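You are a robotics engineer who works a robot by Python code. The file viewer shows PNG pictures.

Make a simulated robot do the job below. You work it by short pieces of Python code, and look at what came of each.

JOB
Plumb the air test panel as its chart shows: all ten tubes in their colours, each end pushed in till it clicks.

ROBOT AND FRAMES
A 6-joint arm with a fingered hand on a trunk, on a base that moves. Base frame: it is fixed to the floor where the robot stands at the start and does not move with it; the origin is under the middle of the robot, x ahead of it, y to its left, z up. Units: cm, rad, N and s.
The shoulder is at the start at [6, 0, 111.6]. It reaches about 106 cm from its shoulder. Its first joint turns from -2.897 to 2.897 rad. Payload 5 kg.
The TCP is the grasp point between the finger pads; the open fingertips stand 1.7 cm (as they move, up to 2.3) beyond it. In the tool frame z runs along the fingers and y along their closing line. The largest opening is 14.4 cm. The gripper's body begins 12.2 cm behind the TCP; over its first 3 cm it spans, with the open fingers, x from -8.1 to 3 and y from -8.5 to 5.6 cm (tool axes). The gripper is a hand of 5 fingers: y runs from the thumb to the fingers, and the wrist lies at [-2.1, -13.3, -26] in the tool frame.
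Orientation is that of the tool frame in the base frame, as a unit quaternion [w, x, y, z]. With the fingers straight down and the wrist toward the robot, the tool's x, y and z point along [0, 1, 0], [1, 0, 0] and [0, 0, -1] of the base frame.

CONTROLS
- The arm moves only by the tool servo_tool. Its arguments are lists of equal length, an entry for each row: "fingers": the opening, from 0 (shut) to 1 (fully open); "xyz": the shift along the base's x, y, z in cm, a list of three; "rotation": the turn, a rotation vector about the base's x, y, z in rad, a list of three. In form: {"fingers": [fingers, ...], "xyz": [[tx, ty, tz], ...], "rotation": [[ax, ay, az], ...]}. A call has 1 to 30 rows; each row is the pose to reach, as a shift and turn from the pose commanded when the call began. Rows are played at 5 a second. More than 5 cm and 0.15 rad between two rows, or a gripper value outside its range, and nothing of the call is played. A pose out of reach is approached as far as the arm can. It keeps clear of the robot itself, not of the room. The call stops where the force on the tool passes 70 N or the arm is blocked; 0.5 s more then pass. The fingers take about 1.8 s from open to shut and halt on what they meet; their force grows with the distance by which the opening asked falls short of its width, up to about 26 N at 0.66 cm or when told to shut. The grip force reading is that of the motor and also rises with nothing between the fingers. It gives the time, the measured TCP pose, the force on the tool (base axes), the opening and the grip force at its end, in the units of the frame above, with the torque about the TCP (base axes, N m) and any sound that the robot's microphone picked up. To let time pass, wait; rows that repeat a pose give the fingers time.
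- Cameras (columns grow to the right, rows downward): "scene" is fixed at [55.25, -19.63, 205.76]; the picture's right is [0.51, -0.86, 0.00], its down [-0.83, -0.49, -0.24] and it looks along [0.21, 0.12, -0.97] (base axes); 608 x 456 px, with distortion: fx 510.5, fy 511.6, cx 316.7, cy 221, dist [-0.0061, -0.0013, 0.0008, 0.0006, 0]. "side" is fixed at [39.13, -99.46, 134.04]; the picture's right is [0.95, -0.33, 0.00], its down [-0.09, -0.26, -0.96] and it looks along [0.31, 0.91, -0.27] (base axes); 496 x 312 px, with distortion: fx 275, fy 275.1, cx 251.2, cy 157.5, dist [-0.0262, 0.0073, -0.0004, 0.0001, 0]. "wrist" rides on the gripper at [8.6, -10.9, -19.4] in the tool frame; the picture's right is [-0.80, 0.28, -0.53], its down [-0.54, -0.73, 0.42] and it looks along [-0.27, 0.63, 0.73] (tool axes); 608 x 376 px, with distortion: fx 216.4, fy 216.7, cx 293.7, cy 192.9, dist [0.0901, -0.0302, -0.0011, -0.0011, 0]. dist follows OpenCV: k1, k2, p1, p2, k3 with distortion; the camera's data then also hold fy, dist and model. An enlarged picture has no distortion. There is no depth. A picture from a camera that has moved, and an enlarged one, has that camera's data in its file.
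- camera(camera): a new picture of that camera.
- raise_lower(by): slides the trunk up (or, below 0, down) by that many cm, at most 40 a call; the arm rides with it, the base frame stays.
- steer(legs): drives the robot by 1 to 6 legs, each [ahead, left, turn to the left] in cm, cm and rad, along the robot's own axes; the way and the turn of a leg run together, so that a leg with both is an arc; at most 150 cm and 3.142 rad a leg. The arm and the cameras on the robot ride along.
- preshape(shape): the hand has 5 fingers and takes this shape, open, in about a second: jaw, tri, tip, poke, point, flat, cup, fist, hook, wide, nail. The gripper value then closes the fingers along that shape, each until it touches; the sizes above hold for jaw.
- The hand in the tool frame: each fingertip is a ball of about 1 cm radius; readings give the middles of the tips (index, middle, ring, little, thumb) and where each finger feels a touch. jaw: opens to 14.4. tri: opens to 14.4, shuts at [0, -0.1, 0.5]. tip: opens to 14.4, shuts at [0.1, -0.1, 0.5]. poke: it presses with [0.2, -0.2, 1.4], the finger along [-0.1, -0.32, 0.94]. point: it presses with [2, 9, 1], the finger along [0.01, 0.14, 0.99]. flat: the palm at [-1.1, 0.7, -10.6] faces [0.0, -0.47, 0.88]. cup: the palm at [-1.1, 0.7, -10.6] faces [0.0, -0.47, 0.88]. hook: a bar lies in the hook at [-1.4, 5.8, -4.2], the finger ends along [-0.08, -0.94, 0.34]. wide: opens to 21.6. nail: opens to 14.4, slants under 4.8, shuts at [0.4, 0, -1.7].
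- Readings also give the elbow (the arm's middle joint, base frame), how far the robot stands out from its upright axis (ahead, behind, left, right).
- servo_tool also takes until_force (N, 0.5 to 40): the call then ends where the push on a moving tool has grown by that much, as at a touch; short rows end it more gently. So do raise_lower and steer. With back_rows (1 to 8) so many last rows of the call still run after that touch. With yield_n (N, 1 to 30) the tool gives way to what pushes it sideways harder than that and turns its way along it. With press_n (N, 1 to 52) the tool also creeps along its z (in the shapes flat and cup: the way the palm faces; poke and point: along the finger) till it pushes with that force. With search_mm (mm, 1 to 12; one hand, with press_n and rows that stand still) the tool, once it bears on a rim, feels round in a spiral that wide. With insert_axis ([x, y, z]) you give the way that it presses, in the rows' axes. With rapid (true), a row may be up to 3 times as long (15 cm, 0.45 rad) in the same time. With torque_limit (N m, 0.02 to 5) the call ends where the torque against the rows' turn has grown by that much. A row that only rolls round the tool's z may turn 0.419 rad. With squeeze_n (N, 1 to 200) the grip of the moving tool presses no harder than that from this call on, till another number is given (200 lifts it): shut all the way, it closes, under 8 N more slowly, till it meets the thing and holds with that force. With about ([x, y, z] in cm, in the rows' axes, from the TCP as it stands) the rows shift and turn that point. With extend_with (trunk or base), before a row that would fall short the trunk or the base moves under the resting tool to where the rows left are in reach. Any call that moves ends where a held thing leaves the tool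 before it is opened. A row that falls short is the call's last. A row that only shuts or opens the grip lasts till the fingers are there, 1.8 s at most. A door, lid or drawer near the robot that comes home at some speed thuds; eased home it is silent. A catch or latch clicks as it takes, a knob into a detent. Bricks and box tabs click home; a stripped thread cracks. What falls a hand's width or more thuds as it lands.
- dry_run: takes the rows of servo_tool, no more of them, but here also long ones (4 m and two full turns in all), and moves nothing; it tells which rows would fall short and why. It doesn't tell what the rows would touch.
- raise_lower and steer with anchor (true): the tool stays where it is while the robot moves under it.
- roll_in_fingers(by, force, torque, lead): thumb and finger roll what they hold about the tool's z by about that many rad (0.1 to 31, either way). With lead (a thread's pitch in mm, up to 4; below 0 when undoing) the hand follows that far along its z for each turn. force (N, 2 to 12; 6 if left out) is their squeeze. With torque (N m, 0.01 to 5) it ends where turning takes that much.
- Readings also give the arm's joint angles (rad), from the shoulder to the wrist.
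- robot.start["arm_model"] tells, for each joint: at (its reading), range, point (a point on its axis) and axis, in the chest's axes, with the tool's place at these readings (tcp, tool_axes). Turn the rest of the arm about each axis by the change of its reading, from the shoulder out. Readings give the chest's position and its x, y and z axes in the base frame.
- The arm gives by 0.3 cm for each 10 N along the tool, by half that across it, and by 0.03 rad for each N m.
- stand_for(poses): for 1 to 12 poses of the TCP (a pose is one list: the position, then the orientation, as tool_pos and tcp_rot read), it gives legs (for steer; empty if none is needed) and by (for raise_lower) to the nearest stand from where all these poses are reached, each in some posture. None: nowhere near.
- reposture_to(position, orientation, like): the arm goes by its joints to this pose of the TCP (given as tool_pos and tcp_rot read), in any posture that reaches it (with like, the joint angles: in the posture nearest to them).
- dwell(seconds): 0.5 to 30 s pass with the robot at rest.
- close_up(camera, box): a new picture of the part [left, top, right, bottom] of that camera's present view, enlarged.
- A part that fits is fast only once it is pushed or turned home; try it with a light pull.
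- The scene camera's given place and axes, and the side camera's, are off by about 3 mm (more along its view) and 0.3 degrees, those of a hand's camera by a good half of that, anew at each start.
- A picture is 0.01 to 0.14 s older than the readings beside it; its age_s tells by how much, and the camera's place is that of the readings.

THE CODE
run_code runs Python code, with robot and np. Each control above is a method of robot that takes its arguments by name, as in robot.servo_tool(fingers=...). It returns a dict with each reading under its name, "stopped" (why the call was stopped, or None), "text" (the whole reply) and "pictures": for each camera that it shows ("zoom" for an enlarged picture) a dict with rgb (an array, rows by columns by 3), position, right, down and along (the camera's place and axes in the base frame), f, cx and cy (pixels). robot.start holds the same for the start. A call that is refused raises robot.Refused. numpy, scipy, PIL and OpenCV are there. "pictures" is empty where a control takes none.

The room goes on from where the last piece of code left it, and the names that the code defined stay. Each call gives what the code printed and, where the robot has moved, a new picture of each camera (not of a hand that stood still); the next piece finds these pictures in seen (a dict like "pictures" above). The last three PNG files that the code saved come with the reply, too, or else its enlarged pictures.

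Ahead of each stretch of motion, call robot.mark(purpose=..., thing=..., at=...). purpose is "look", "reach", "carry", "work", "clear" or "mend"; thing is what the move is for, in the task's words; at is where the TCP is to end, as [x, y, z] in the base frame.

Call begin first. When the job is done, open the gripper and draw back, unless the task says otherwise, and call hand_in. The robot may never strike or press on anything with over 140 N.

Request:
begin()

```text
The code runs in /workdir/runs/start0.
time_s: 0.0
tool_pos: [40.64, -20.51, 124.2]
tcp_rot: [-0.001, 0.707, 0.707, 0.0]
ft_force: [0.1, -0.4, 0.8]
wrist_torque: [-0.03, 0.01, -0.01]
width: 14.37
grip_force: 0.1
shape: jaw
fingertips: [[0.98, 8.12, 0.48], [-1.55, 8.1, 0.62], [-3.8, 8.31, -0.01], [-6.2, 8.0, -2.65], [-0.06, -8.33, 0.28]]
joint angles: [0.817, -0.391, 0.0, 1.95, 0.113, 1.367, -1.307]
elbow: [-0.43, 7.32, 145.9]
trunk travel left (down, up): [-52.5, 6.5]
robot x, y, heading: [-0.07, -0.07, 0.002]
stands out: [51.4, 31.9, 31.9, 31.9]
chest position: [0.09, -0.08, 111.63]
chest axes: [[1.0, 0.0, -0.0001], [0.0, 1.0, -0.0001], [0.0001, 0.0001, 1.0]]
at 0 s; pictures: scene, wrist, side
```

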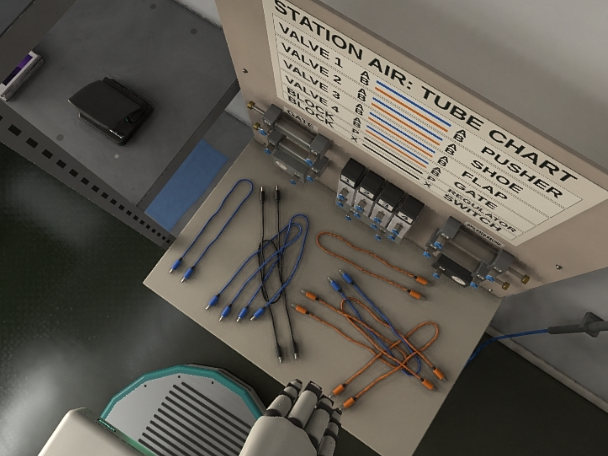

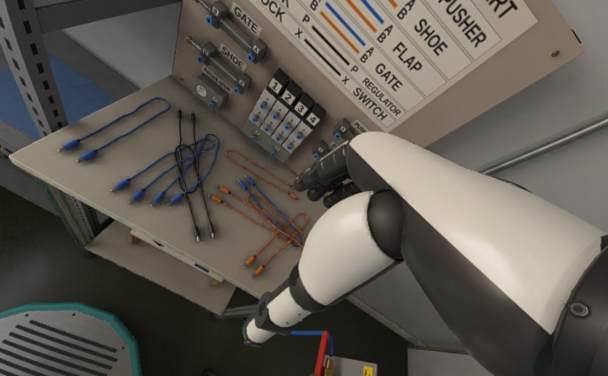

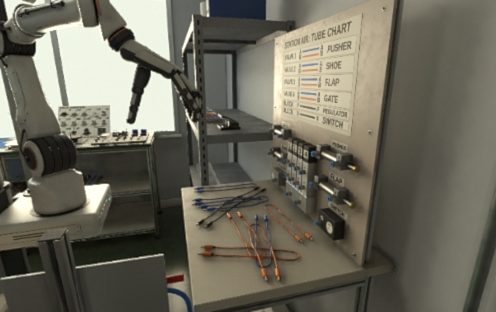

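```python
import json
print({k:v for k,v in robot.start.items() if k not in('pictures','text')})
for c,p in robot.start['pictures'].items():
    print(c,{k:v for k,v in p.items() if k!='rgb'})
from PIL import Image
def cu(cam,box,name=None):
    r=robot.close_up(camera=cam,box=box)
    p=r['pictures']['zoom']
    if name: Image.fromarray(p['rgb']).save(name)
    return p
a=cu('scene',[250,0,608,270],'a.png')
b=cu('side',[255,10,415,150],'b.png')
c=cu('side',[255,115,375,245],'c.png')
print({k:v for k,v in a.items() if k!='rgb'},a['rgb'].shape,c['rgb'].shape)
```

```text
{'stopped': None, 'time_s': 0.0, 'tool_pos': [40.64, -20.51, 124.2], 'tcp_rot': [-0.001, 0.707, 0.707, 0.0], 'ft_force': [0.1, -0.4, 0.8], 'wrist_torque': [-0.03, 0.01, -0.01], 'width': 14.37, 'grip_force': 0.1, 'shape': 'jaw', 'fingertips': [[0.98, 8.12, 0.48], [-1.55, 8.1, 0.62], [-3.8, 8.31, -0.01], [-6.2, 8.0, -2.65], [-0.06, -8.33, 0.28]], 'joint angles': [0.817, -0.391, 0.0, 1.95, 0.113, 1.367, -1.307], 'elbow': [-0.43, 7.32, 145.9], 'trunk travel left (down, up)': [-52.5, 6.5], 'robot x, y, heading': [-0.07, -0.07, 0.002], 'stands out': [51.4, 31.9, 31.9, 31.9], 'chest position': [0.09, -0.08, 111.63], 'chest axes': [[1.0, 0.0, -0.0001], [0.0, 1.0, -0.0001], [0.0001, 0.0001, 1.0]], 'arm_model': {'at': [0.81664, -0.39078, 0.0, 1.94901, 0.11275, 1.36694, -1.30725], 'range': [[-2.86234, 2.86234], [-1.46608, 2.05949], [0.0, 0.0], [0.03491, 2.56563], [-2.86234, 2.86234], [-2.86234, 2.86234], [-3.00197, 3.00197]], 'point': [[5.99, 0.0, -17.14], [5.99, -0.01, 0.02], [3.22, 2.94, 9.84], [-0.76, 7.18, 34.22], [8.19, -2.36, 38.3], [27.29, -22.69, 38.66], [31.51, -22.69, 33.07]], 'axis': [[0.0001, 0.0001, -1.0], [0.7288, 0.6847, 0.0001], [0.0, 0.0, 0.0], [0.7288, 0.6847, 0.0001], [0.6847, -0.7288, 0.0127], [0.9687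, 0.2255, 0.1039], [0.602, 0.0, -0.7985]], 'slides': [False, False, False, False, False, False, False], 'tcp': [40.63, -20.56, 12.64], 'tool_axes': [[0.0, 1.0, 0.0001], [1.0, 0.0, 0.0002], [0.0002, 0.0001, -1.0]]}}
scene {'position': array([ 55.25, -19.63, 205.76]), 'right': array([ 0.509 , -0.8608,  0.    ]), 'down': array([-0.8349, -0.4937, -0.2435]), 'along': array([ 0.2096,  0.1239, -0.9699]), 'f': 510.5, 'cx': 316.7, 'cy': 221.0, 'fy': 511.6, 'dist': array([-0.0061, -0.0013,  0.0008,  0.0006,  0.    ]), 'model': 'radial', 'age_s': 0.036}
wrist {'position': array([ 29.79, -11.96, 143.71]), 'right': array([ 0.2848, -0.7965,  0.5334]), 'down': array([-0.7256, -0.5427, -0.4232]), 'along': array([ 0.6265, -0.2665, -0.7324]), 'f': 216.4, 'cx': 293.7, 'cy': 192.9, 'fy': 216.7, 'dist': array([ 0.0901, -0.0302, -0.0011, -0.0011,  0.    ]), 'model': 'radial', 'age_s': 0.028}
side {'position': array([ 39.13, -99.46, 134.04]), 'right': array([ 0.9457, -0.3251,  0.    ]), 'down': array([-0.0881, -0.2563, -0.9626]), 'along': array([ 0.313 ,  0.9103, -0.271 ]), 'f': 275.0, 'cx': 251.2, 'cy': 157.5, 'fy': 275.1, 'dist': array([-0.0262,  0.0073, -0.0004,  0.0001,  0.    ]), 'model': 'radial', 'age_s': 0.036}
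{'position': array([ 55.25, -19.63, 205.76]), 'right': array([ 0.509 , -0.8608,  0.    ]), 'down': array([-0.8349, -0.4937, -0.2435]), 'along': array([ 0.2096,  0.1239, -0.9699]), 'f': 857.8, 'cx': 114.6, 'cy': 372.1, 'age_s': 0.036} (454, 608, 3) (312, 496, 3)
at 0 s; pictures: a.png, b.png, c.png
```

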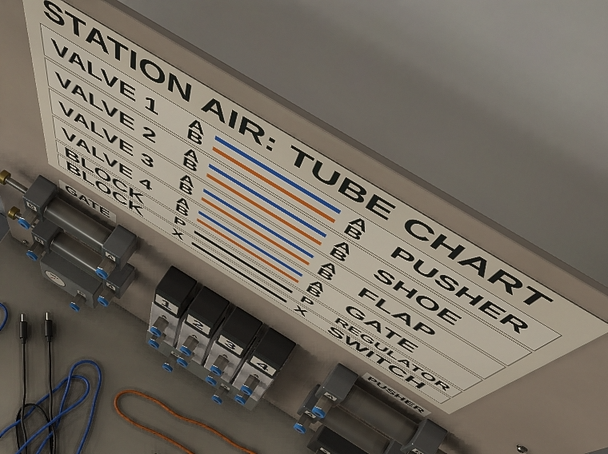

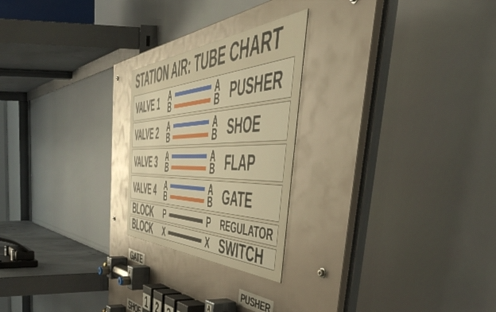

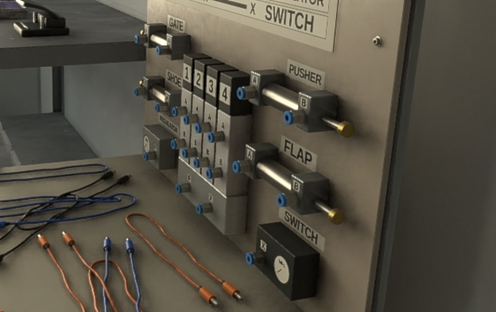

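```python
def up(p,name,s=2):
    im=Image.fromarray(p['rgb']); im=im.resize((im.width*s,im.height*s),Image.LANCZOS); im.save(name)
a=cu('side',[262,120,322,180]);up(a,'a.png')
b=cu('side',[275,165,345,235]);up(b,'b.png')
c=cu('side',[300,135,370,205]);up(c,'c.png')
```

```text
at 0 s; pictures: a.png, b.png, c.png
```

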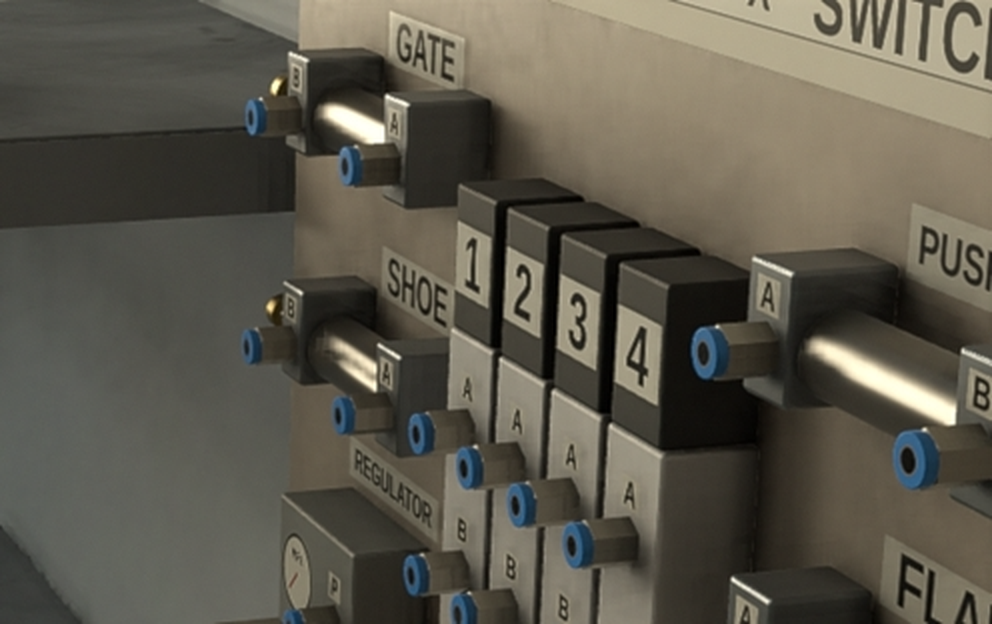

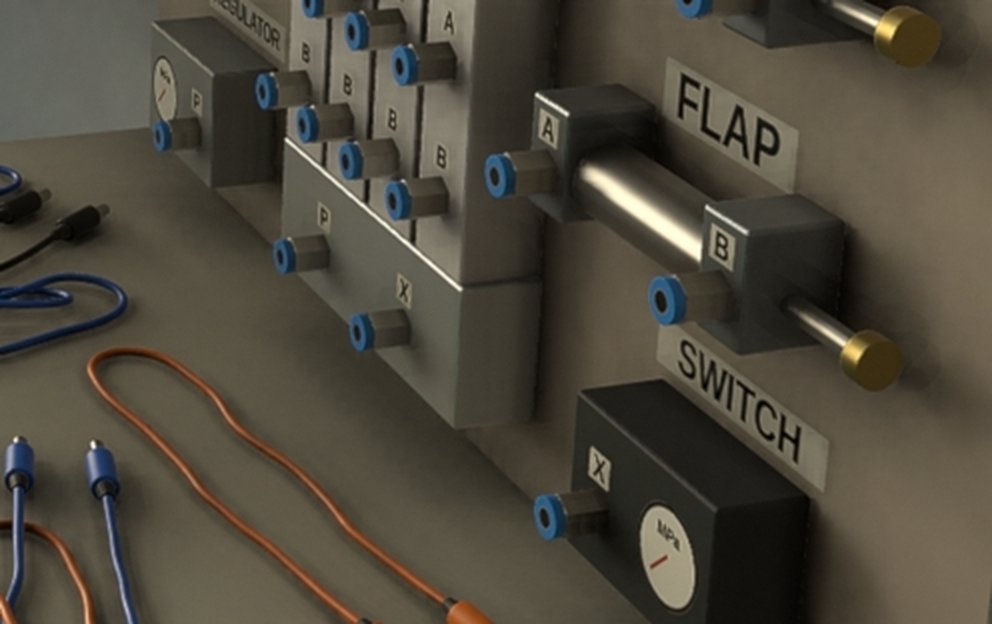

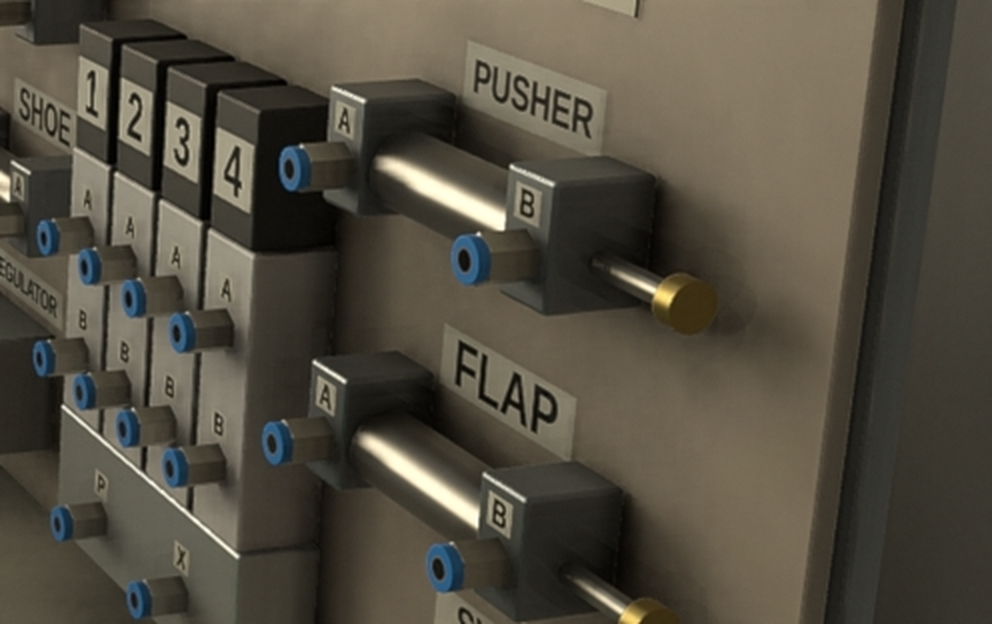

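```python
a=cu('wrist',[170,0,370,180]);up(a,'a.png')
b=cu('scene',[240,90,440,250]);up(b,'b.png')
c=cu('scene',[380,180,540,310]);up(c,'c.png')
```

```text
at 0 s; pictures: a.png, b.png, c.png
```

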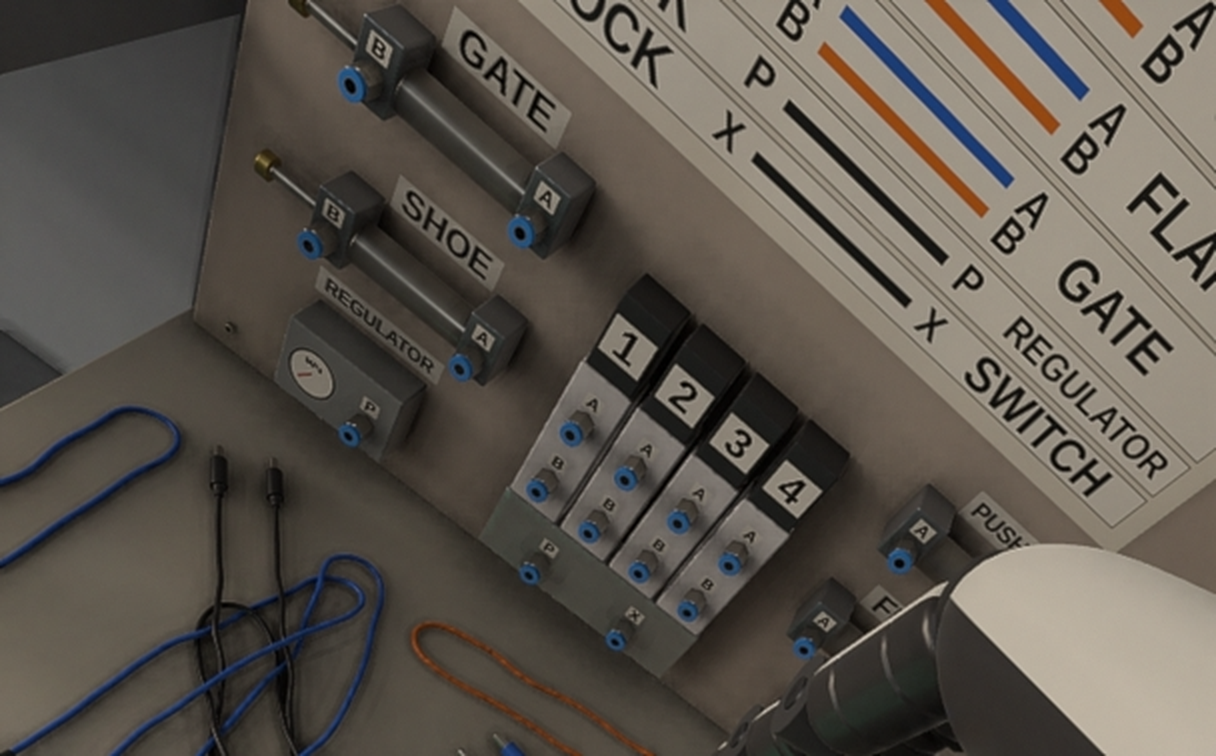

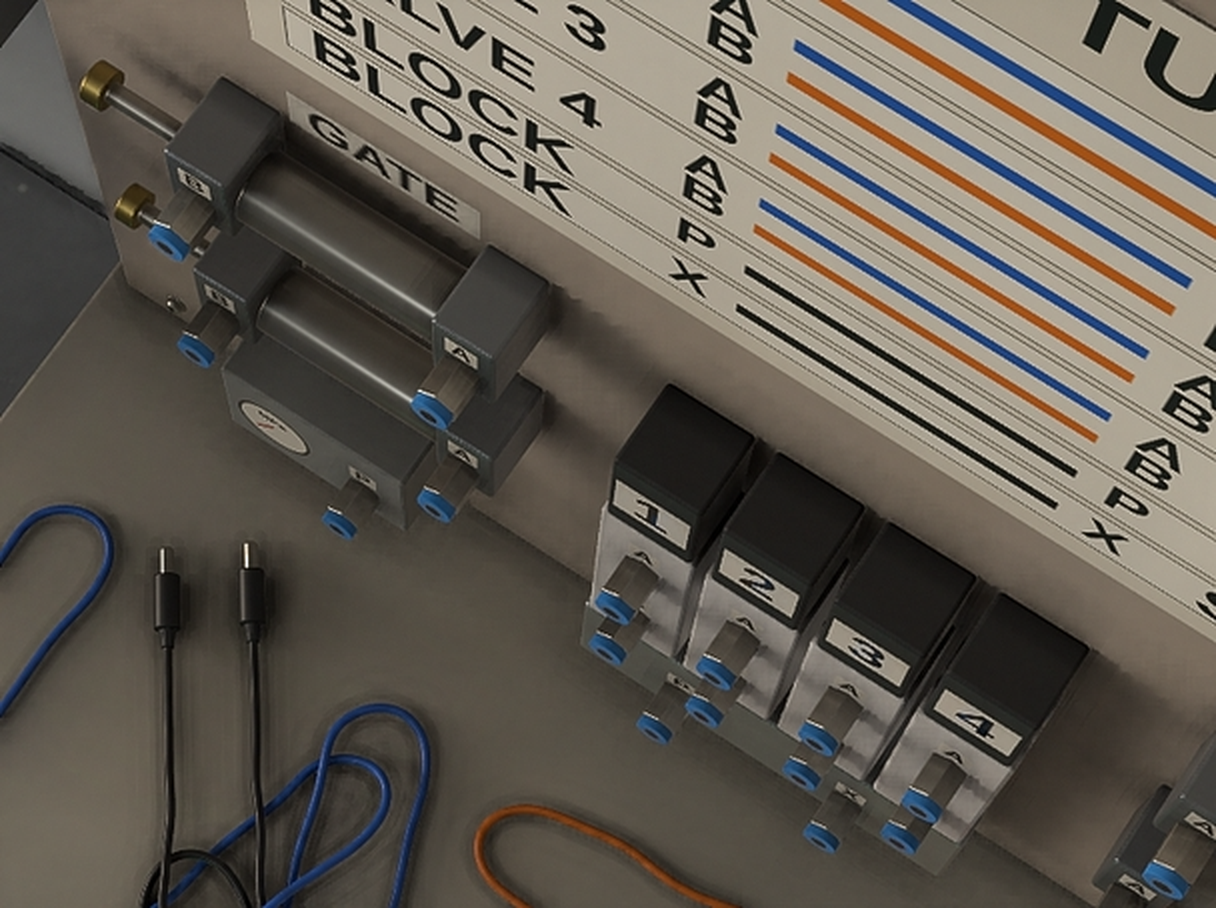

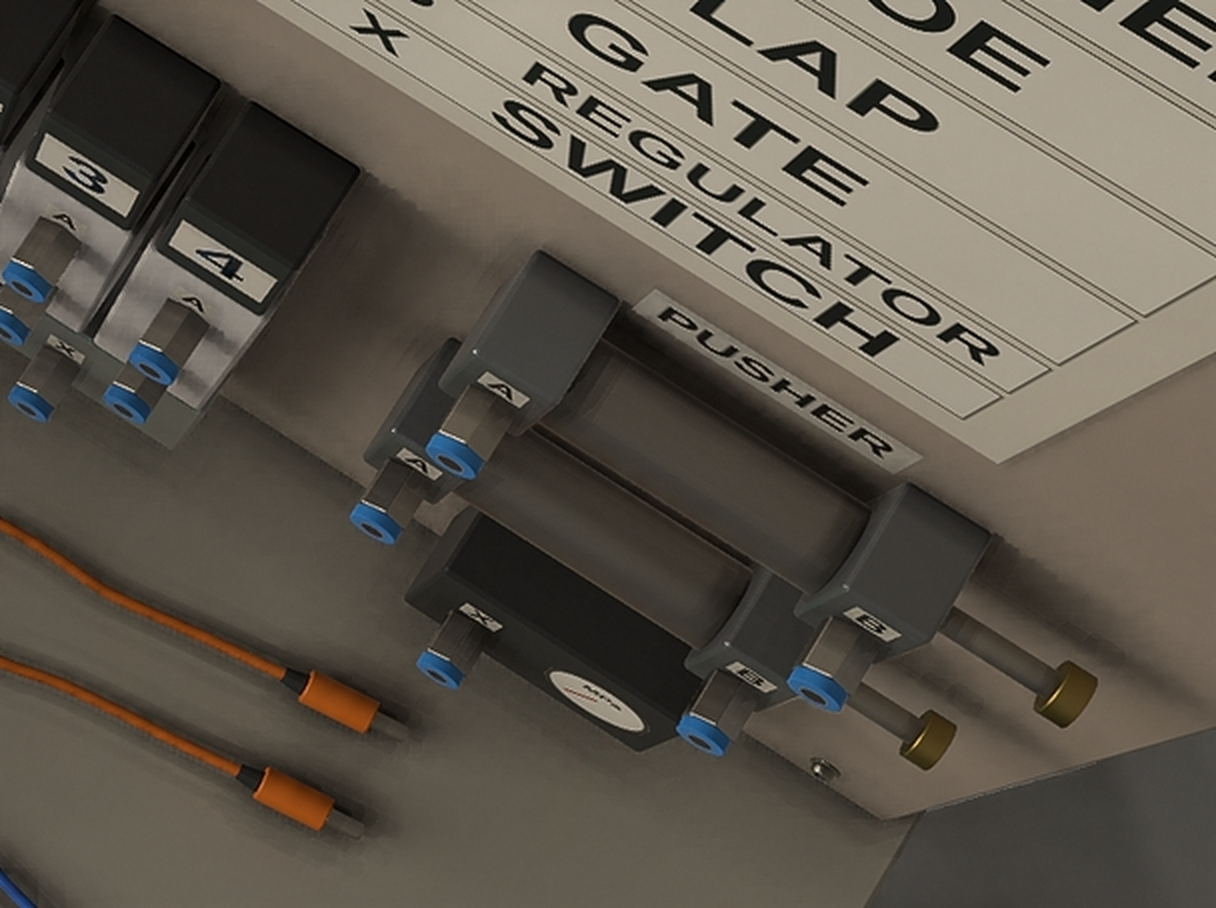

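```python
a=cu('scene',[150,165,350,370]);up(a,'a.png')
b=cu('scene',[275,220,475,420]);up(b,'b.png')
c=cu('side',[180,175,330,295]);up(c,'c.png')
```

```text
at 0 s; pictures: a.png, b.png, c.png
```

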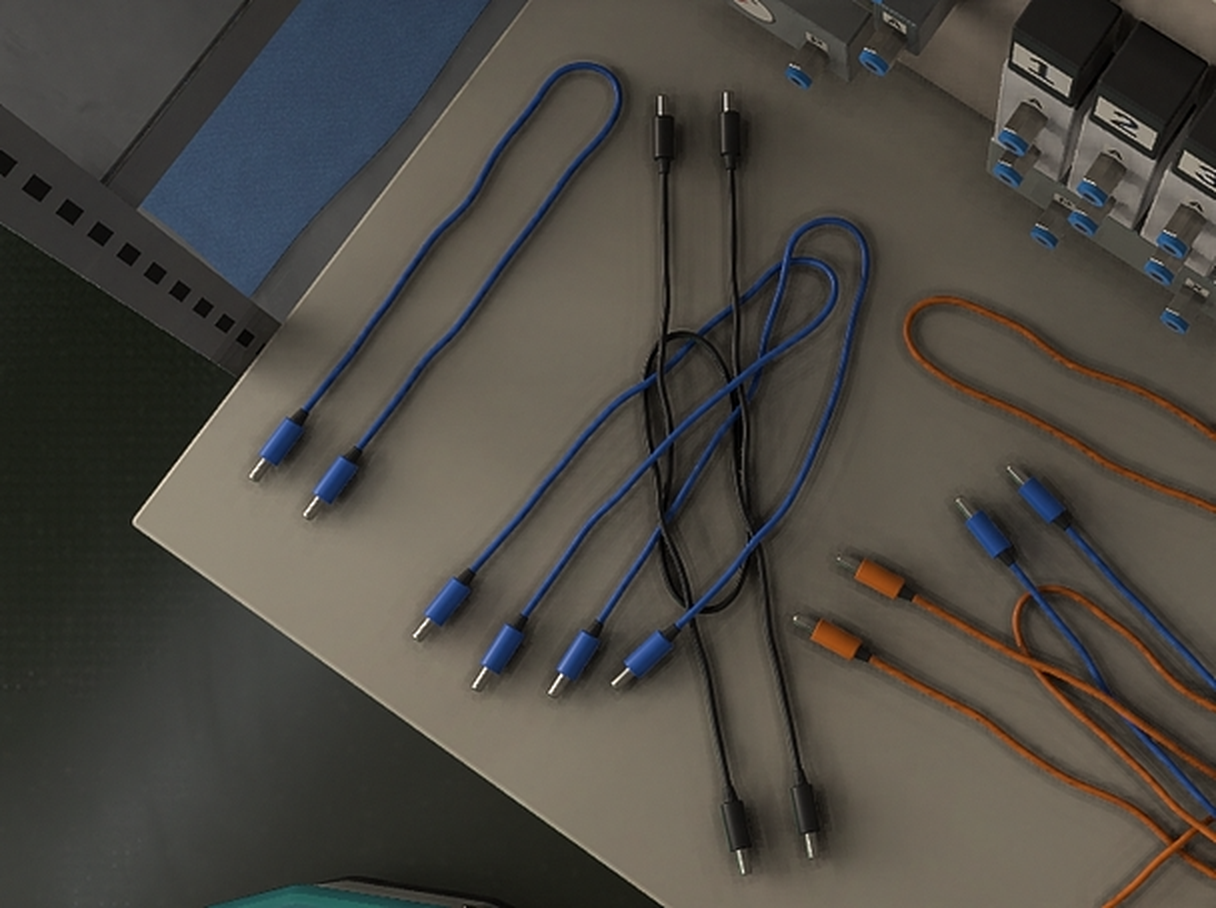

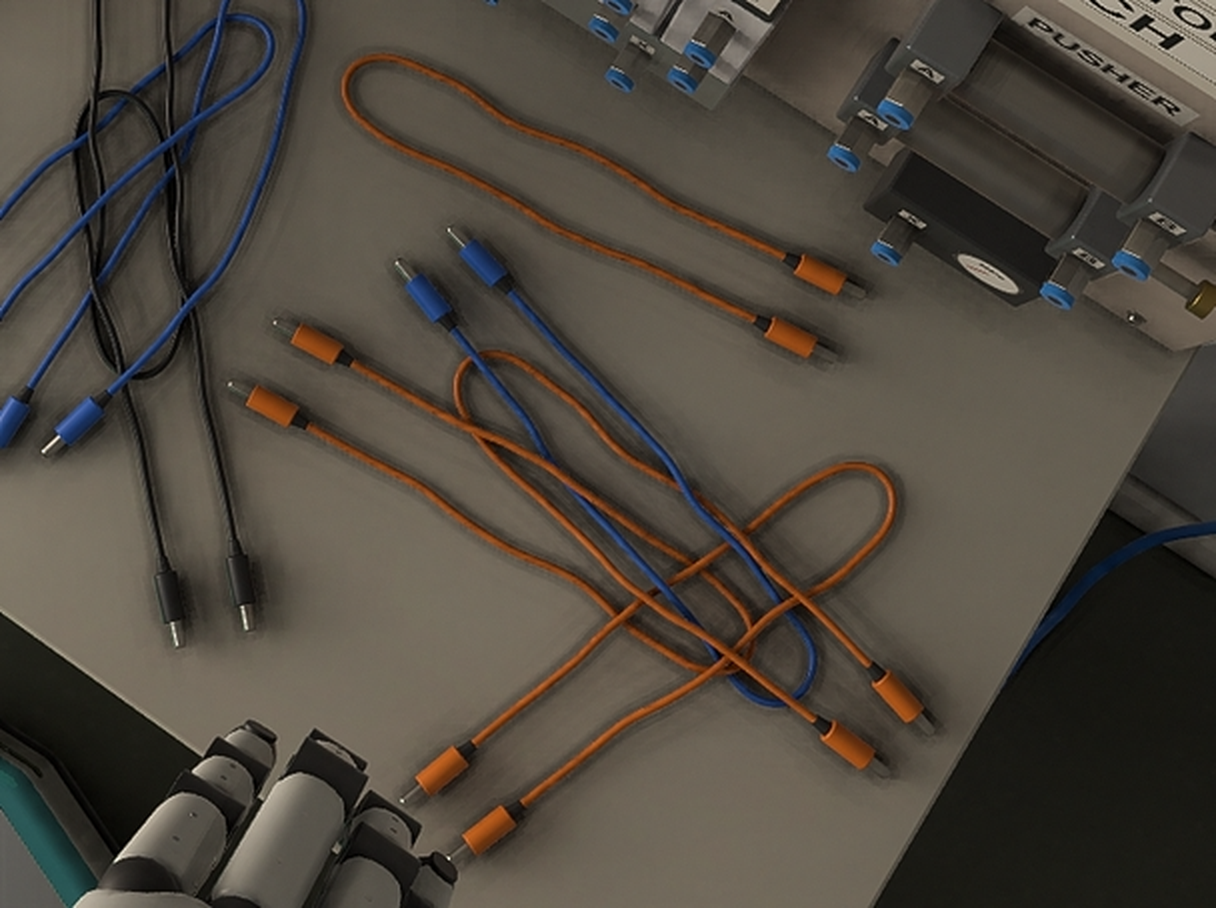

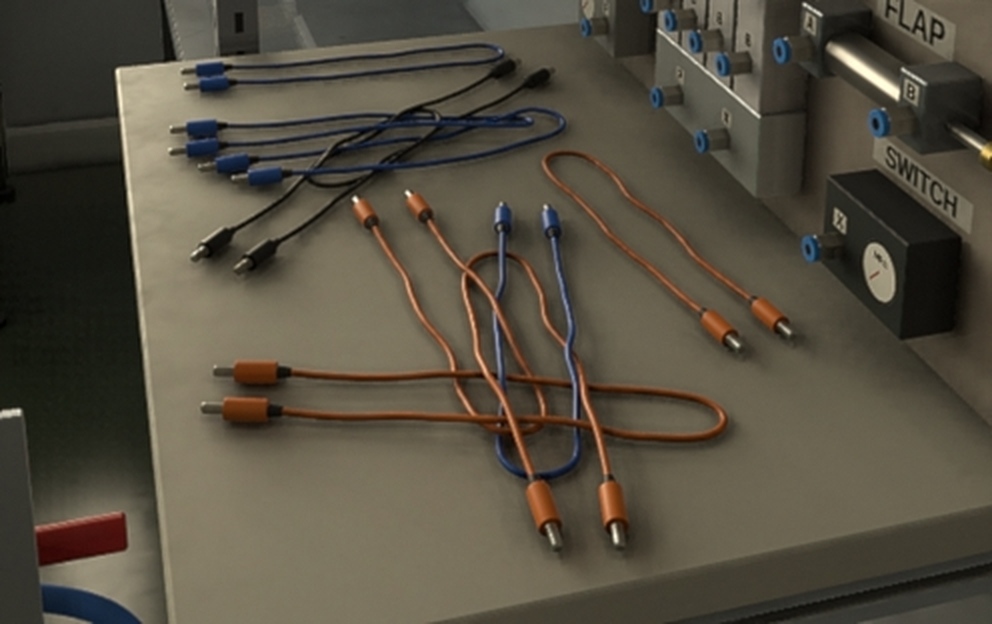

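```python
import cv2, time
from scipy.spatial.transform import Rotation as Rot
from scipy.optimize import least_squares
np.set_printoptions(precision=3,suppress=True,linewidth=160)
def ray(p,u,v):
    fy=p.get('fy',p['f'])
    if 'dist' in p and p['dist'] is not None:
        K=np.array([[p['f'],0,p['cx']],[0,fy,p['cy']],[0,0,1]])
        x,y=cv2.undistortPoints(np.array([[[u,v]]],float),K,np.array(p['dist'],float))[0,0]
    else: x,y=(u-p['cx'])/p['f'],(v-p['cy'])/fy
    d=np.array(p['along'])+x*np.array(p['right'])+y*np.array(p['down'])
    return np.array(p['position'],float),d/np.linalg.norm(d)
def proj(p,X):
    d=np.asarray(X,float)-np.array(p['position'])
    z=d@np.array(p['along']);x=d@np.array(p['right'])/z;y=d@np.array(p['down'])/z
    if 'dist' in p and p['dist'] is not None:
        k1,k2,p1,p2,k3=p['dist'];r2=x*x+y*y;k=1+k1*r2+k2*r2*r2+k3*r2**3
        x,y=x*k+2*p1*x*y+p2*(r2+2*x*x),y*k+p1*(r2+2*y*y)+2*p2*x*y
    return np.stack([p['f']*x+p['cx'],p.get('fy',p['f'])*y+p['cy']],-1)
def tri(rays):
    A=np.zeros((3,3));b=np.zeros(3)
    for o,d in rays:
        M=np.eye(3)-np.outer(d,d);A+=M;b+=M@o
    X=np.linalg.solve(A,b)
    return X,[float(np.linalg.norm(np.cross(X-o,d))) for o,d in rays]
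def r2(p,u,v,s=2): return ray(p,(u+.5)/s-.5,(v+.5)/s-.5)
sA=cu('side',[262,120,322,180]);sB=cu('side',[275,165,345,235]);sC=cu('side',[300,135,370,205])
wA=cu('wrist',[170,0,370,180]);cB=cu('scene',[240,90,440,250]);cC=cu('scene',[380,180,540,310])
obs={
'GB':[(sA,254,117),(wA,351,85),(cB,166,243)],
'GA':[(sA,348,166),(wA,520,233),(cB,429,411)],
'SB':[(sA,250,346),(wA,310,245),(cB,194,350)],
'SA':[(sA,341,415),(wA,460,368),(cB,434,506)],
'RP':[(sB,160,136),(wA,350,434),(cB,338,524)],
'1A':[(sA,419,433),(wA,572,433),(cB,612,608)],
'2A':[(sA,466,468),(wA,626,477),(cB,714,674)],
'3A':[(sA,519,505),(wA,679,521),(cB,817,740)],
'4A':[(sA,575,545),(wA,731,563),(cB,919,807)],
'1B':[(sB,264,91),(wA,538,490),(cB,606,650)],
'2B':[(sB,305,125),(wA,589,531),(cB,702,712)],
'3B':[(sB,349,161),(wA,639,571),(cB,799,775)],
'4B':[(sB,396,199),(wA,688,610),(cB,898,839)],
'P':[(sB,283,256),(wA,530,573),(cB,652,729)],
'X':[(sB,359,332),(wA,615,641),(cB,819,838)],
'PA':[(sC,292,169),(wA,899,561),(cC,451,459)],
'PB':[(sC,466,259),(cC,816,692)],
'FA':[(sC,274,443),(wA,803,649),(cC,373,526)],
'FB':[(sC,441,567),(cC,700,738)],
'SX':[(sB,546,517),(cC,437,671)]}
P0={}
for k,o in obs.items():
    X,e=tri([r2(*a) for a in o]);P0[k]=X;print(k,X,np.round(e,2))
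Image.fromarray(sA['rgb'][:10,:10]).save('a.png')
```

```text
GB [ 85.238  10.799 112.303] [0.16 0.2  0.2 ]
GA [ 84.585  -0.242 112.316] [0.15 0.2  0.18]
SB [ 85.25   10.758 102.298] [0.17 0.21 0.23]
SA [ 84.567  -0.282 102.318] [0.14 0.18 0.2 ]
RP [84.868  4.712 91.615] [0.16 0.16 0.24]
1A [ 84.101  -8.226 103.915] [0.09 0.1  0.14]
2A [ 83.836 -12.626 103.919] [0.09 0.08 0.15]
3A [ 83.595 -17.062 103.922] [0.07 0.08 0.13]
4A [ 83.31  -21.473 103.97 ] [0.05 0.03 0.07]
1B [84.063 -8.25  98.426] [0.11 0.1  0.16]
2B [ 83.843 -12.626  98.394] [0.08 0.09 0.14]
3B [ 83.594 -17.026  98.405] [0.06 0.09 0.11]
4B [ 83.315 -21.451  98.471] [0.06 0.1  0.11]
P [ 83.958 -10.823  91.67 ] [0.09 0.12 0.15]
X [ 83.442 -18.833  91.642] [0.11 0.16 0.16]
PA [ 82.826 -29.345 112.428] [0.05 0.13 0.13]
PB [ 82.077 -40.496 112.593] [0.04 0.04]
FA [ 82.791 -29.361 102.396] [0.08 0.14 0.13]
FB [ 82.089 -40.461 102.578] [0.01 0.01]
SX [ 82.488 -34.417  91.811] [0.06 0.06]
at 0 s; pictures: a.png
```

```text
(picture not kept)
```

```python
FULL={c:robot.start['pictures'][c] for c in('scene','side','wrist')}
def zoom_at(cam,X,k=6.0,full=None):
    p=full or FULL[cam];H,W=p['rgb'].shape[:2]
    u,v=proj(p,X);w=W/k;h=H/k
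    l=int(round(min(max(u-w/2,0),W-w)));t=int(round(min(max(v-h/2,0),H-h)))
    return cu(cam,[l,t,min(l+int(round(w)),W),min(t+int(round(h)),H)])
def crop(p,X,r=40,s=4):
    u,v=proj(p,X);u0,v0=int(round(u))-r,int(round(v))-r
    im=Image.fromarray(p['rgb']).crop((u0,v0,u0+2*r,v0+2*r)).resize((2*r*s,2*r*s),Image.BICUBIC)
    return im,u0,v0
Z={}
for cam in('scene','side','wrist'):
    sheet=Image.new('RGB',(5*240,4*240))
    for i,(k,X) in enumerate(P0.items()):
        Z[cam,k]=zoom_at(cam,X)
        im,_,_=crop(Z[cam,k],X,30,4);sheet.paste(im,(240*(i%5),240*(i//5)))
    sheet.save(cam+'.png')
```

```text
at 0 s; pictures: scene.png, side.png, wrist.png
```

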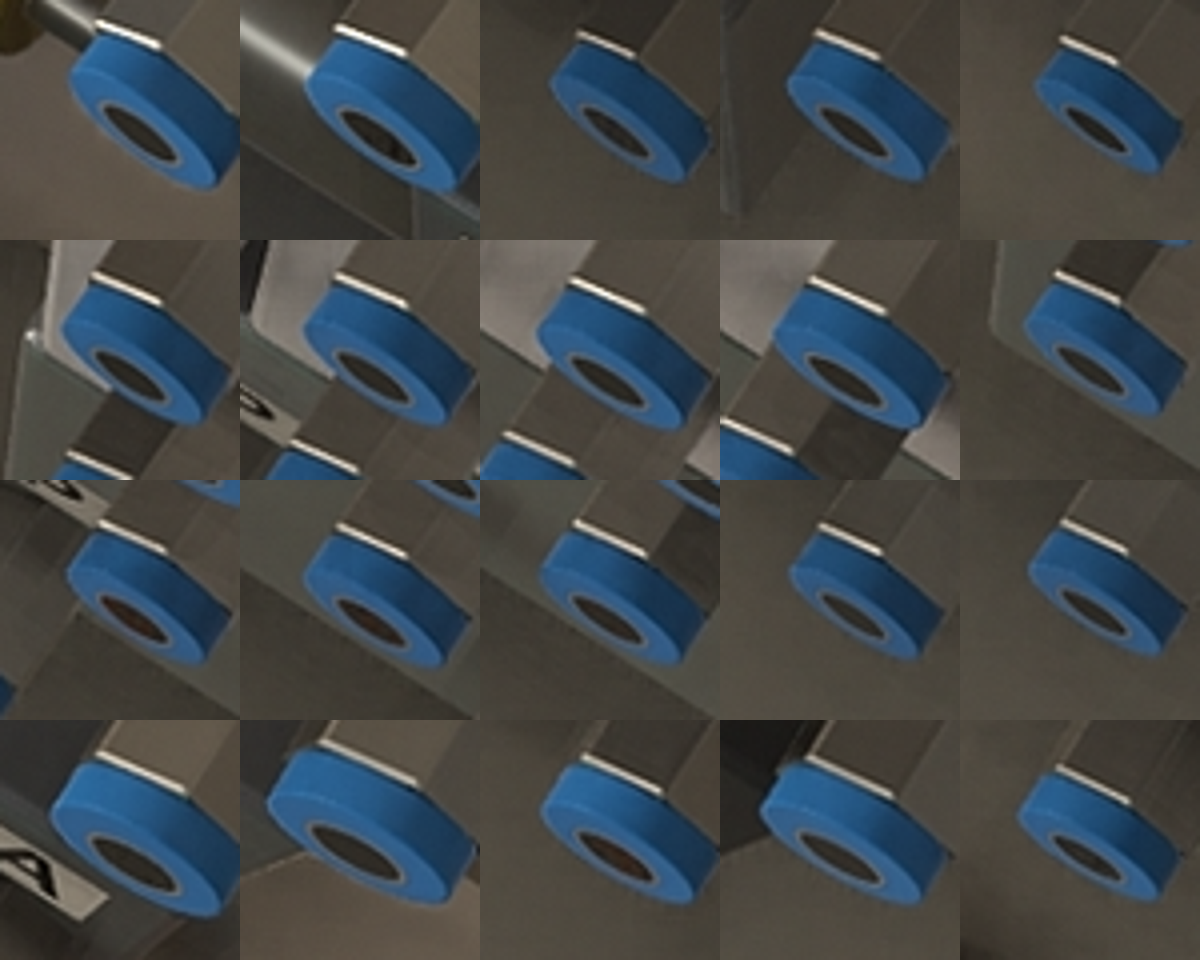

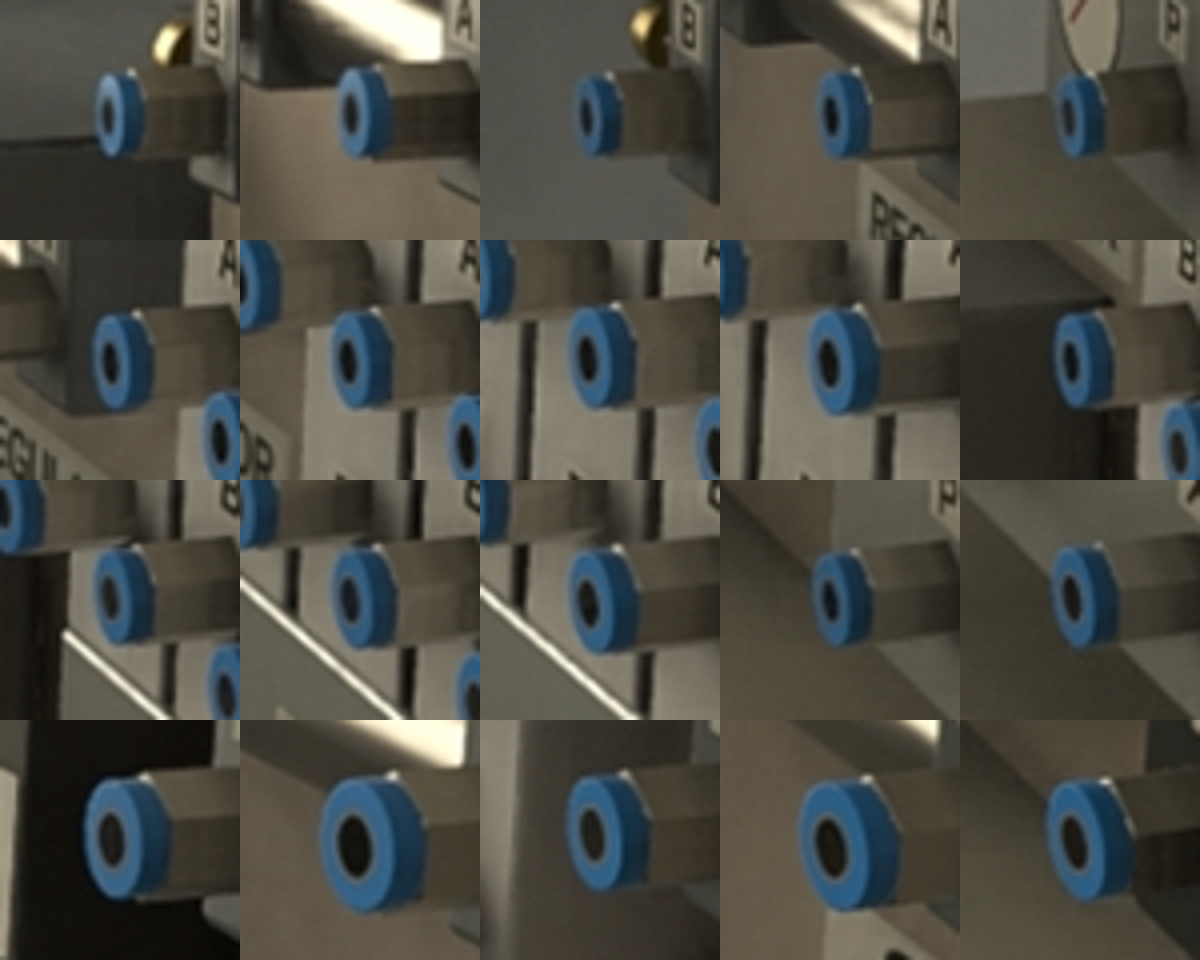

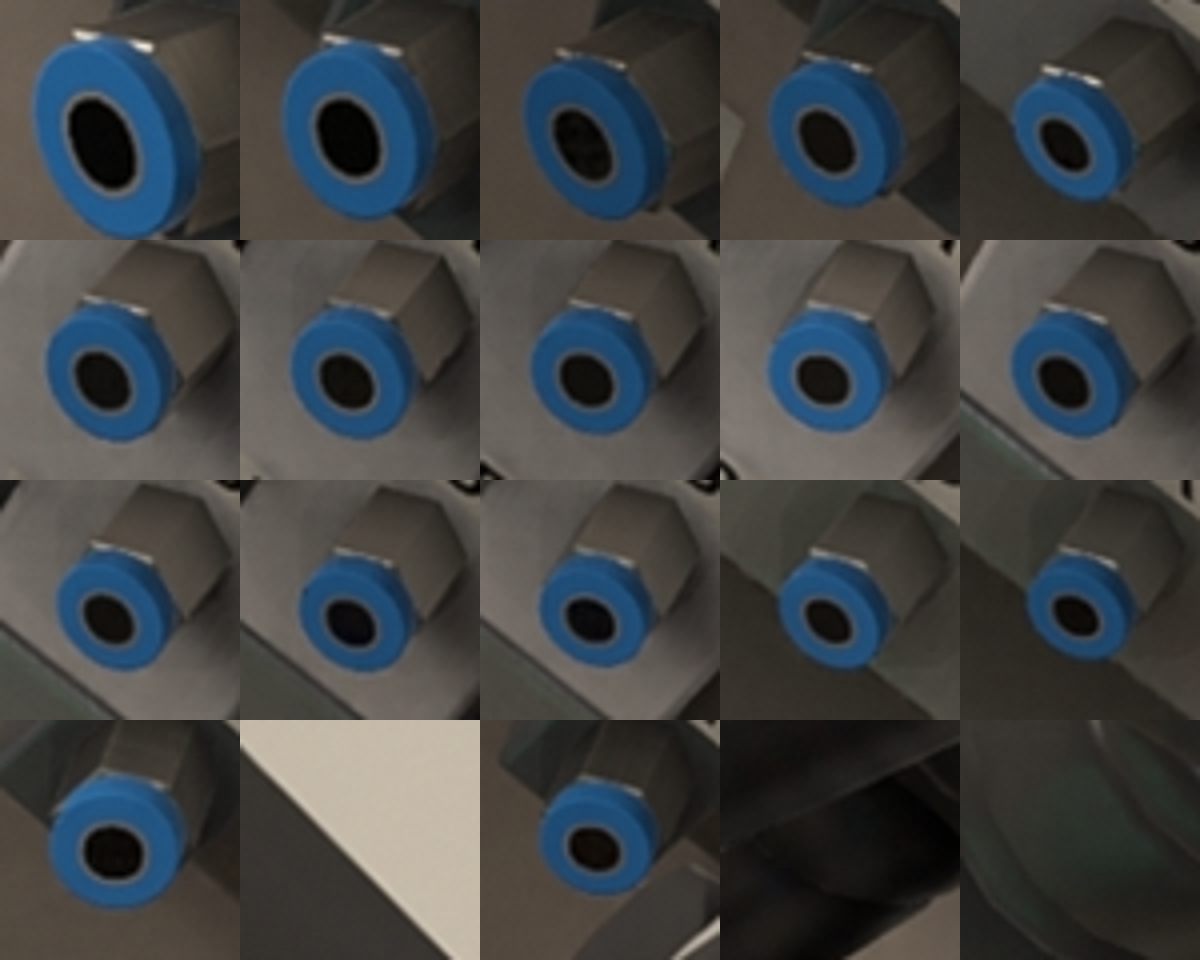

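```python
from scipy import ndimage as ndi
def hole(p,X,r=34):
    u,v=proj(p,X);u0,v0=max(int(round(u))-r,0),max(int(round(v))-r,0)
    a=p['rgb'][v0:v0+2*r,u0:u0+2*r].astype(np.float32);s=4
    a=cv2.resize(a,None,fx=s,fy=s,interpolation=cv2.INTER_CUBIC)
    bl=cv2.GaussianBlur(a[...,2]-a[...,0],(0,0),2)
    th=max(18,0.45*np.percentile(bl[bl>15],70)) if (bl>15).sum()>50 else None
    if th is None: return None
    m=bl>th;h=ndi.binary_fill_holes(m)&~m
    L,n=ndi.label(h);best=None
    for i in range(1,n+1):
        ys,xs=np.nonzero(L==i)
        if len(ys)<100: continue
        c=np.array([(xs.mean()+.5)/s-.5+u0,(ys.mean()+.5)/s-.5+v0]);d=np.hypot(c[0]-u,c[1]-v)
        if best is None or d<best[0]: best=(d,c,len(ys)/s/s)
    return best
OB=[]
for (cam,k),p in Z.items():
    h=hole(p,P0[k])
    if h is None: print('none',cam,k);continue
    OB.append((cam,k,p,h[1]))
def adj(p,c):
    q=dict(p);R=Rot.from_rotvec(c[3:6]).as_matrix()
    q['position']=np.array(p['position'])+c[:3]
    for n_ in('right','down','along'): q[n_]=R@np.array(p[n_])
    return q
names=list(P0);cams=['scene','side','wrist']
# structure: u along panel (left +), z
def struct(s):
    x0,y0,yaw,zA,zB,zP,zU,zL,zR,pit,uP,uA,uB,uR,uS,dC,dR=s
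    n=np.array([np.cos(yaw),np.sin(yaw),0]);l=np.array([-np.sin(yaw),np.cos(yaw),0]);o=np.array([x0,y0,0])
    f=lambda u,z,d=0:o+u*l+d*n+np.array([0,0,z])
    D={}
    for i in range(4):
        D[f'{i+1}A']=f((1.5-i)*pit,zA);D[f'{i+1}B']=f((1.5-i)*pit,zB)
    D['P']=f(uP,zP);D['X']=f(-uP,zP)
    D['GA']=f(uA,zU,dC);D['GB']=f(uB,zU,dC);D['SA']=f(uA,zL,dC);D['SB']=f(uB,zL,dC)
    D['PA']=f(-uA,zU,dC);D['PB']=f(-uB,zU,dC);D['FA']=f(-uA,zL,dC);D['FB']=f(-uB,zL,dC)
    D['RP']=f(uR,zR,dR);D['SX']=f(-uS,zR,dR)
    return D
s0=np.array([83.7,-14.8,-.06,103.9,98.4,91.7,112.4,102.4,91.7,4.4,4,14.5,25.5,19.5,19.5,0,0])
def res(x,sig=0.3):
    D=struct(x[:17]);C={c:x[17+6*i:23+6*i] for i,c in enumerate(cams)}
    r=[(proj(adj(p,C[c]),D[k])-uv)/sig for c,k,p,uv in OB]
    for c in cams:
        k=0.55 if c=='wrist' else 1
        r.append(C[c][:3]/(0.22*k));r.append(C[c][3:]/(np.radians(0.2)*k))
    return np.concatenate(r)
sol=least_squares(res,np.r_[s0,np.zeros(18)])
x=sol.x;print(x[:17]);print(x[17:].reshape(3,6)*[1,1,1,57.3,57.3,57.3])
rr=res(x)[:2*len(OB)].reshape(-1,2)*0.3
print(np.sqrt((rr**2).mean()),np.abs(rr).max())
cov=np.linalg.inv(sol.jac.T@sol.jac);print(np.sqrt(np.diag(cov))[:17])
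PORT=struct(x[:17]);CAL={c:x[17+6*i:23+6*i] for i,c in enumerate(cams)}
for k in PORT: print(k,PORT[k],PORT[k]-P0[k])
```

```text
none scene GB
none scene SB
none scene SA
none scene RP
none scene 1A
none scene 2A
none scene 3A
none scene 4A
none scene 1B
none scene 2B
none scene 3B
none scene 4B
none scene P
none scene X
none scene PB
none scene FA
none scene FB
none scene SX
none side GB
none side GA
none side SB
none side SA
none side RP
none wrist PB
none wrist FB
none wrist SX
[ 83.135 -14.749  -0.062 104.438  98.788  92.329 112.799 102.84   91.6     4.365   4.006  14.459  25.497  19.714  18.365   0.072   0.613]
[[-0.012  0.091 -0.231  0.084  0.111  0.051]
 [ 0.166 -0.092 -0.539  0.61  -0.089  0.361]
 [-0.047  0.     0.233  0.314 -0.14  -0.194]]
4.26629069030649 25.604087021612376
[0.173 0.137 0.002 0.167 0.179 0.194 0.148 0.168 0.463 0.012 0.014 0.036 0.065 0.169 0.691 0.019 0.405]
1A [ 83.539  -8.214 104.438] [-0.562  0.012  0.524]
1B [83.539 -8.214 98.788] [-0.524  0.036  0.363]
2A [ 83.27  -12.571 104.438] [-0.567  0.055  0.519]
2B [ 83.27  -12.571  98.788] [-0.573  0.055  0.395]
3A [ 83.001 -16.928 104.438] [-0.594  0.134  0.517]
3B [ 83.001 -16.928  98.788] [-0.593  0.098  0.384]
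4A [ 82.732 -21.285 104.438] [-0.578  0.188  0.468]
4B [ 82.732 -21.285  98.788] [-0.583  0.167  0.317]
P [ 83.382 -10.751  92.329] [-0.576  0.072  0.659]
X [ 82.888 -18.748  92.329] [-0.554  0.085  0.687]
GA [ 84.099  -0.322 112.799] [-0.486 -0.08   0.483]
GB [ 84.779  10.695 112.799] [-0.459 -0.104  0.496]
SA [ 84.099  -0.322 102.84 ] [-0.468 -0.04   0.522]
SB [ 84.779  10.695 102.84 ] [-0.471 -0.063  0.542]
PA [ 82.316 -29.186 112.799] [-0.509  0.16   0.371]
PB [ 81.636 -40.203 112.799] [-0.441  0.293  0.206]
FA [ 82.316 -29.186 102.84 ] [-0.474  0.175  0.444]
FB [ 81.636 -40.203 102.84 ] [-0.453  0.258  0.262]
RP [84.962  4.889 91.6  ] [ 0.094  0.177 -0.015]
SX [ 82.615 -33.117  91.6  ] [ 0.127  1.299 -0.212]
at 0 s; pictures: none, as the robot has not moved
```

```python
def hole(p,X,r=30,off=(0,0)):
    u,v=proj(p,X)+np.array(off);u0,v0=max(int(round(u))-r,0),max(int(round(v))-r,0)
    a=p['rgb'][v0:v0+2*r,u0:u0+2*r].astype(np.float32);s=4
    a=cv2.resize(a,None,fx=s,fy=s,interpolation=cv2.INTER_CUBIC)
    B=cv2.GaussianBlur(a[...,2],(0,0),1.5);bl=a[...,2]-a[...,0]
    if (bl>45).sum()<200: return None
    th=0.6*np.percentile(B[bl>45],70)
    L,n=ndi.label(B<th);best=None
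    for i in range(1,n+1):
        m=L==i;ys,xs=np.nonzero(m)
        if len(ys)<120 or len(ys)>9000: continue
        ring=ndi.binary_dilation(m,iterations=10)&~ndi.binary_dilation(m,iterations=7)
        if (bl[ring]>20).mean()<0.85: continue
        c=np.array([(xs.mean()+.5)/s-.5+u0,(ys.mean()+.5)/s-.5+v0]);d=np.hypot(c[0]-u,c[1]-v)
        if best is None or d<best[0]: best=(d,c,len(ys)/s/s)
    return best
OB=[]
for (cam,k),p in Z.items():
    h=hole(p,P0[k])
    if h is None or h[0]>12: print('none',cam,k);continue
    OB.append((cam,k,p,h[1]))
sol=least_squares(res,np.r_[s0,np.zeros(18)])
x=sol.x;print(x[:17]);print(x[17:].reshape(3,6)*[1,1,1,57.3,57.3,57.3])
rr=res(x)[:2*len(OB)].reshape(-1,2)*0.3
print(np.sqrt((rr**2).mean()),np.abs(rr).max())
cov=np.linalg.inv(sol.jac.T@sol.jac);print(np.sqrt(np.diag(cov))[:17])
PORT=struct(x[:17]);CAL={c:x[17+6*i:23+6*i] for i,c in enumerate(cams)}
for k in PORT: print(k,PORT[k],PORT[k]-P0[k])
print([(o[0],o[1],np.round(r_,1)) for o,r_ in zip(OB,rr) if np.abs(r_).max()>.6])
```

```text
none scene RP
none scene 2B
none side GB
none side GA
none side SB
none side SA
none side RP
none side 2A
none side 2B
none wrist PB
none wrist FB
none wrist SX
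[ 83.502 -14.73   -0.056 103.95   98.44   91.728 112.471 102.452  91.717   4.411   4.013  14.541  25.577  19.563  19.558  -0.001   0.007]
[[ 0.118  0.01  -0.056  0.042  0.091  0.35 ]
 [-0.101 -0.005 -0.106  0.043 -0.086 -0.006]
 [-0.005 -0.001  0.049  0.21  -0.13  -0.07 ]]
0.123384471344313 0.31269658902010633
[0.15  0.125 0.001 0.163 0.174 0.189 0.146 0.164 0.188 0.01  0.011 0.034 0.059 0.05  0.046 0.008 0.013]
1A [ 83.873  -8.123 103.95 ] [-0.228  0.103  0.036]
1B [83.873 -8.123 98.44 ] [-0.19   0.127  0.015]
2A [ 83.625 -12.527 103.95 ] [-0.211  0.099  0.031]
2B [ 83.625 -12.527  98.44 ] [-0.217  0.099  0.046]
3A [ 83.378 -16.932 103.95 ] [-0.217  0.131  0.029]
3B [ 83.378 -16.932  98.44 ] [-0.216  0.094  0.035]
4A [ 83.13  -21.336 103.95 ] [-0.18   0.136 -0.02 ]
4B [ 83.13  -21.336  98.44 ] [-0.184  0.115 -0.031]
P [ 83.727 -10.723  91.728] [-0.231  0.1    0.058]
X [ 83.276 -18.737  91.728] [-0.166  0.097  0.086]
GA [ 84.317  -0.212 112.471] [-0.268  0.031  0.155]
GB [ 84.937  10.807 112.471] [-0.301  0.008  0.168]
SA [ 84.317  -0.212 102.452] [-0.25   0.07   0.134]
SB [ 84.937  10.807 102.452] [-0.314  0.049  0.154]
PA [ 82.684 -29.247 112.471] [-0.141  0.098  0.043]
PB [ 82.065 -40.266 112.471] [-0.012  0.23  -0.122]
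FA [ 82.684 -29.247 102.452] [-0.106  0.114  0.056]
FB [ 82.065 -40.266 102.452] [-0.025  0.195 -0.126]
RP [84.606  4.802 91.717] [-0.261  0.09   0.103]
SX [ 82.41  -34.258  91.717] [-0.078  0.159 -0.094]
[]
at 0 s; pictures: none, as the robot has not moved
```

```python
def res2(x):
    return np.r_[res(x,0.15),(x[9:15]-[4.4,4,14.5,25.5,19.5,19.5])/0.002,x[15:17]/0.002,(x[3]-x[4]-5.5)/0.002,(x[6]-x[7]-10)/.002,(x[5]-x[8])/.002]
sol=least_squares(res2,x);x=sol.x;print(x[:17]);print(x[17:].reshape(3,6)*[1,1,1,57.3,57.3,57.3])
rr=res(x)[:2*len(OB)]*0.3;print(np.sqrt((rr**2).mean()))
XS=x.copy()
PORT=struct(x[:17]);CAL={c:x[17+6*i:23+6*i] for i,c in enumerate(cams)}
YAW=x[2];N=np.array([np.cos(YAW),np.sin(YAW),0]);LEFT=np.array([-np.sin(YAW),np.cos(YAW),0]);UP=np.array([0,0,1.])
def onz(p,u,v,z):
    o,d=ray(p,u,v);return o+d*(z-o[2])/d[2]
pa=cu('scene',[150,165,350,370]);pc=cu('side',[180,175,330,295])
X,e=tri([r2(adj(pa,CAL['scene']),134,522),r2(adj(pc,CAL['side']),116,69)]);print('corner',X,e)
X,e=tri([r2(adj(pa,CAL['scene']),447,598),r2(adj(pc,CAL['side']),203,129)]);print('plug',X,e)
pb=cu('scene',[275,220,475,420])
X,e=tri([r2(adj(pb,CAL['scene']),441,769),r2(adj(pc,CAL['side']),256,373)]);print('plug',X,e)
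T={}
for cam in cams:
    T[cam]=adj(zoom_at(cam,X),CAL[cam]);up(T[cam],cam+'.png')
```

```text
[ 83.352 -14.769  -0.056 104.074  98.574  91.878 112.574 102.575  91.878   4.399   4.001  14.499  25.501  19.5    19.5    -0.      0.   ]
[[ 0.084 -0.025 -0.223  0.043  0.109  0.367]
 [-0.125  0.178 -0.042  0.035 -0.078 -0.003]
 [ 0.012 -0.046  0.08   0.205 -0.107 -0.07 ]]
0.128988079742075
corner [47.047 23.165 85.964] [0.08223241097274764, 0.08223241097274399]
plug [52.316  6.638 86.459] [0.01878768017687916, 0.018787680176878006]
plug [ 50.208 -28.056  86.501] [0.031200608864494123, 0.031200608864481776]
at 0 s; pictures: scene.png, side.png, wrist.png
```

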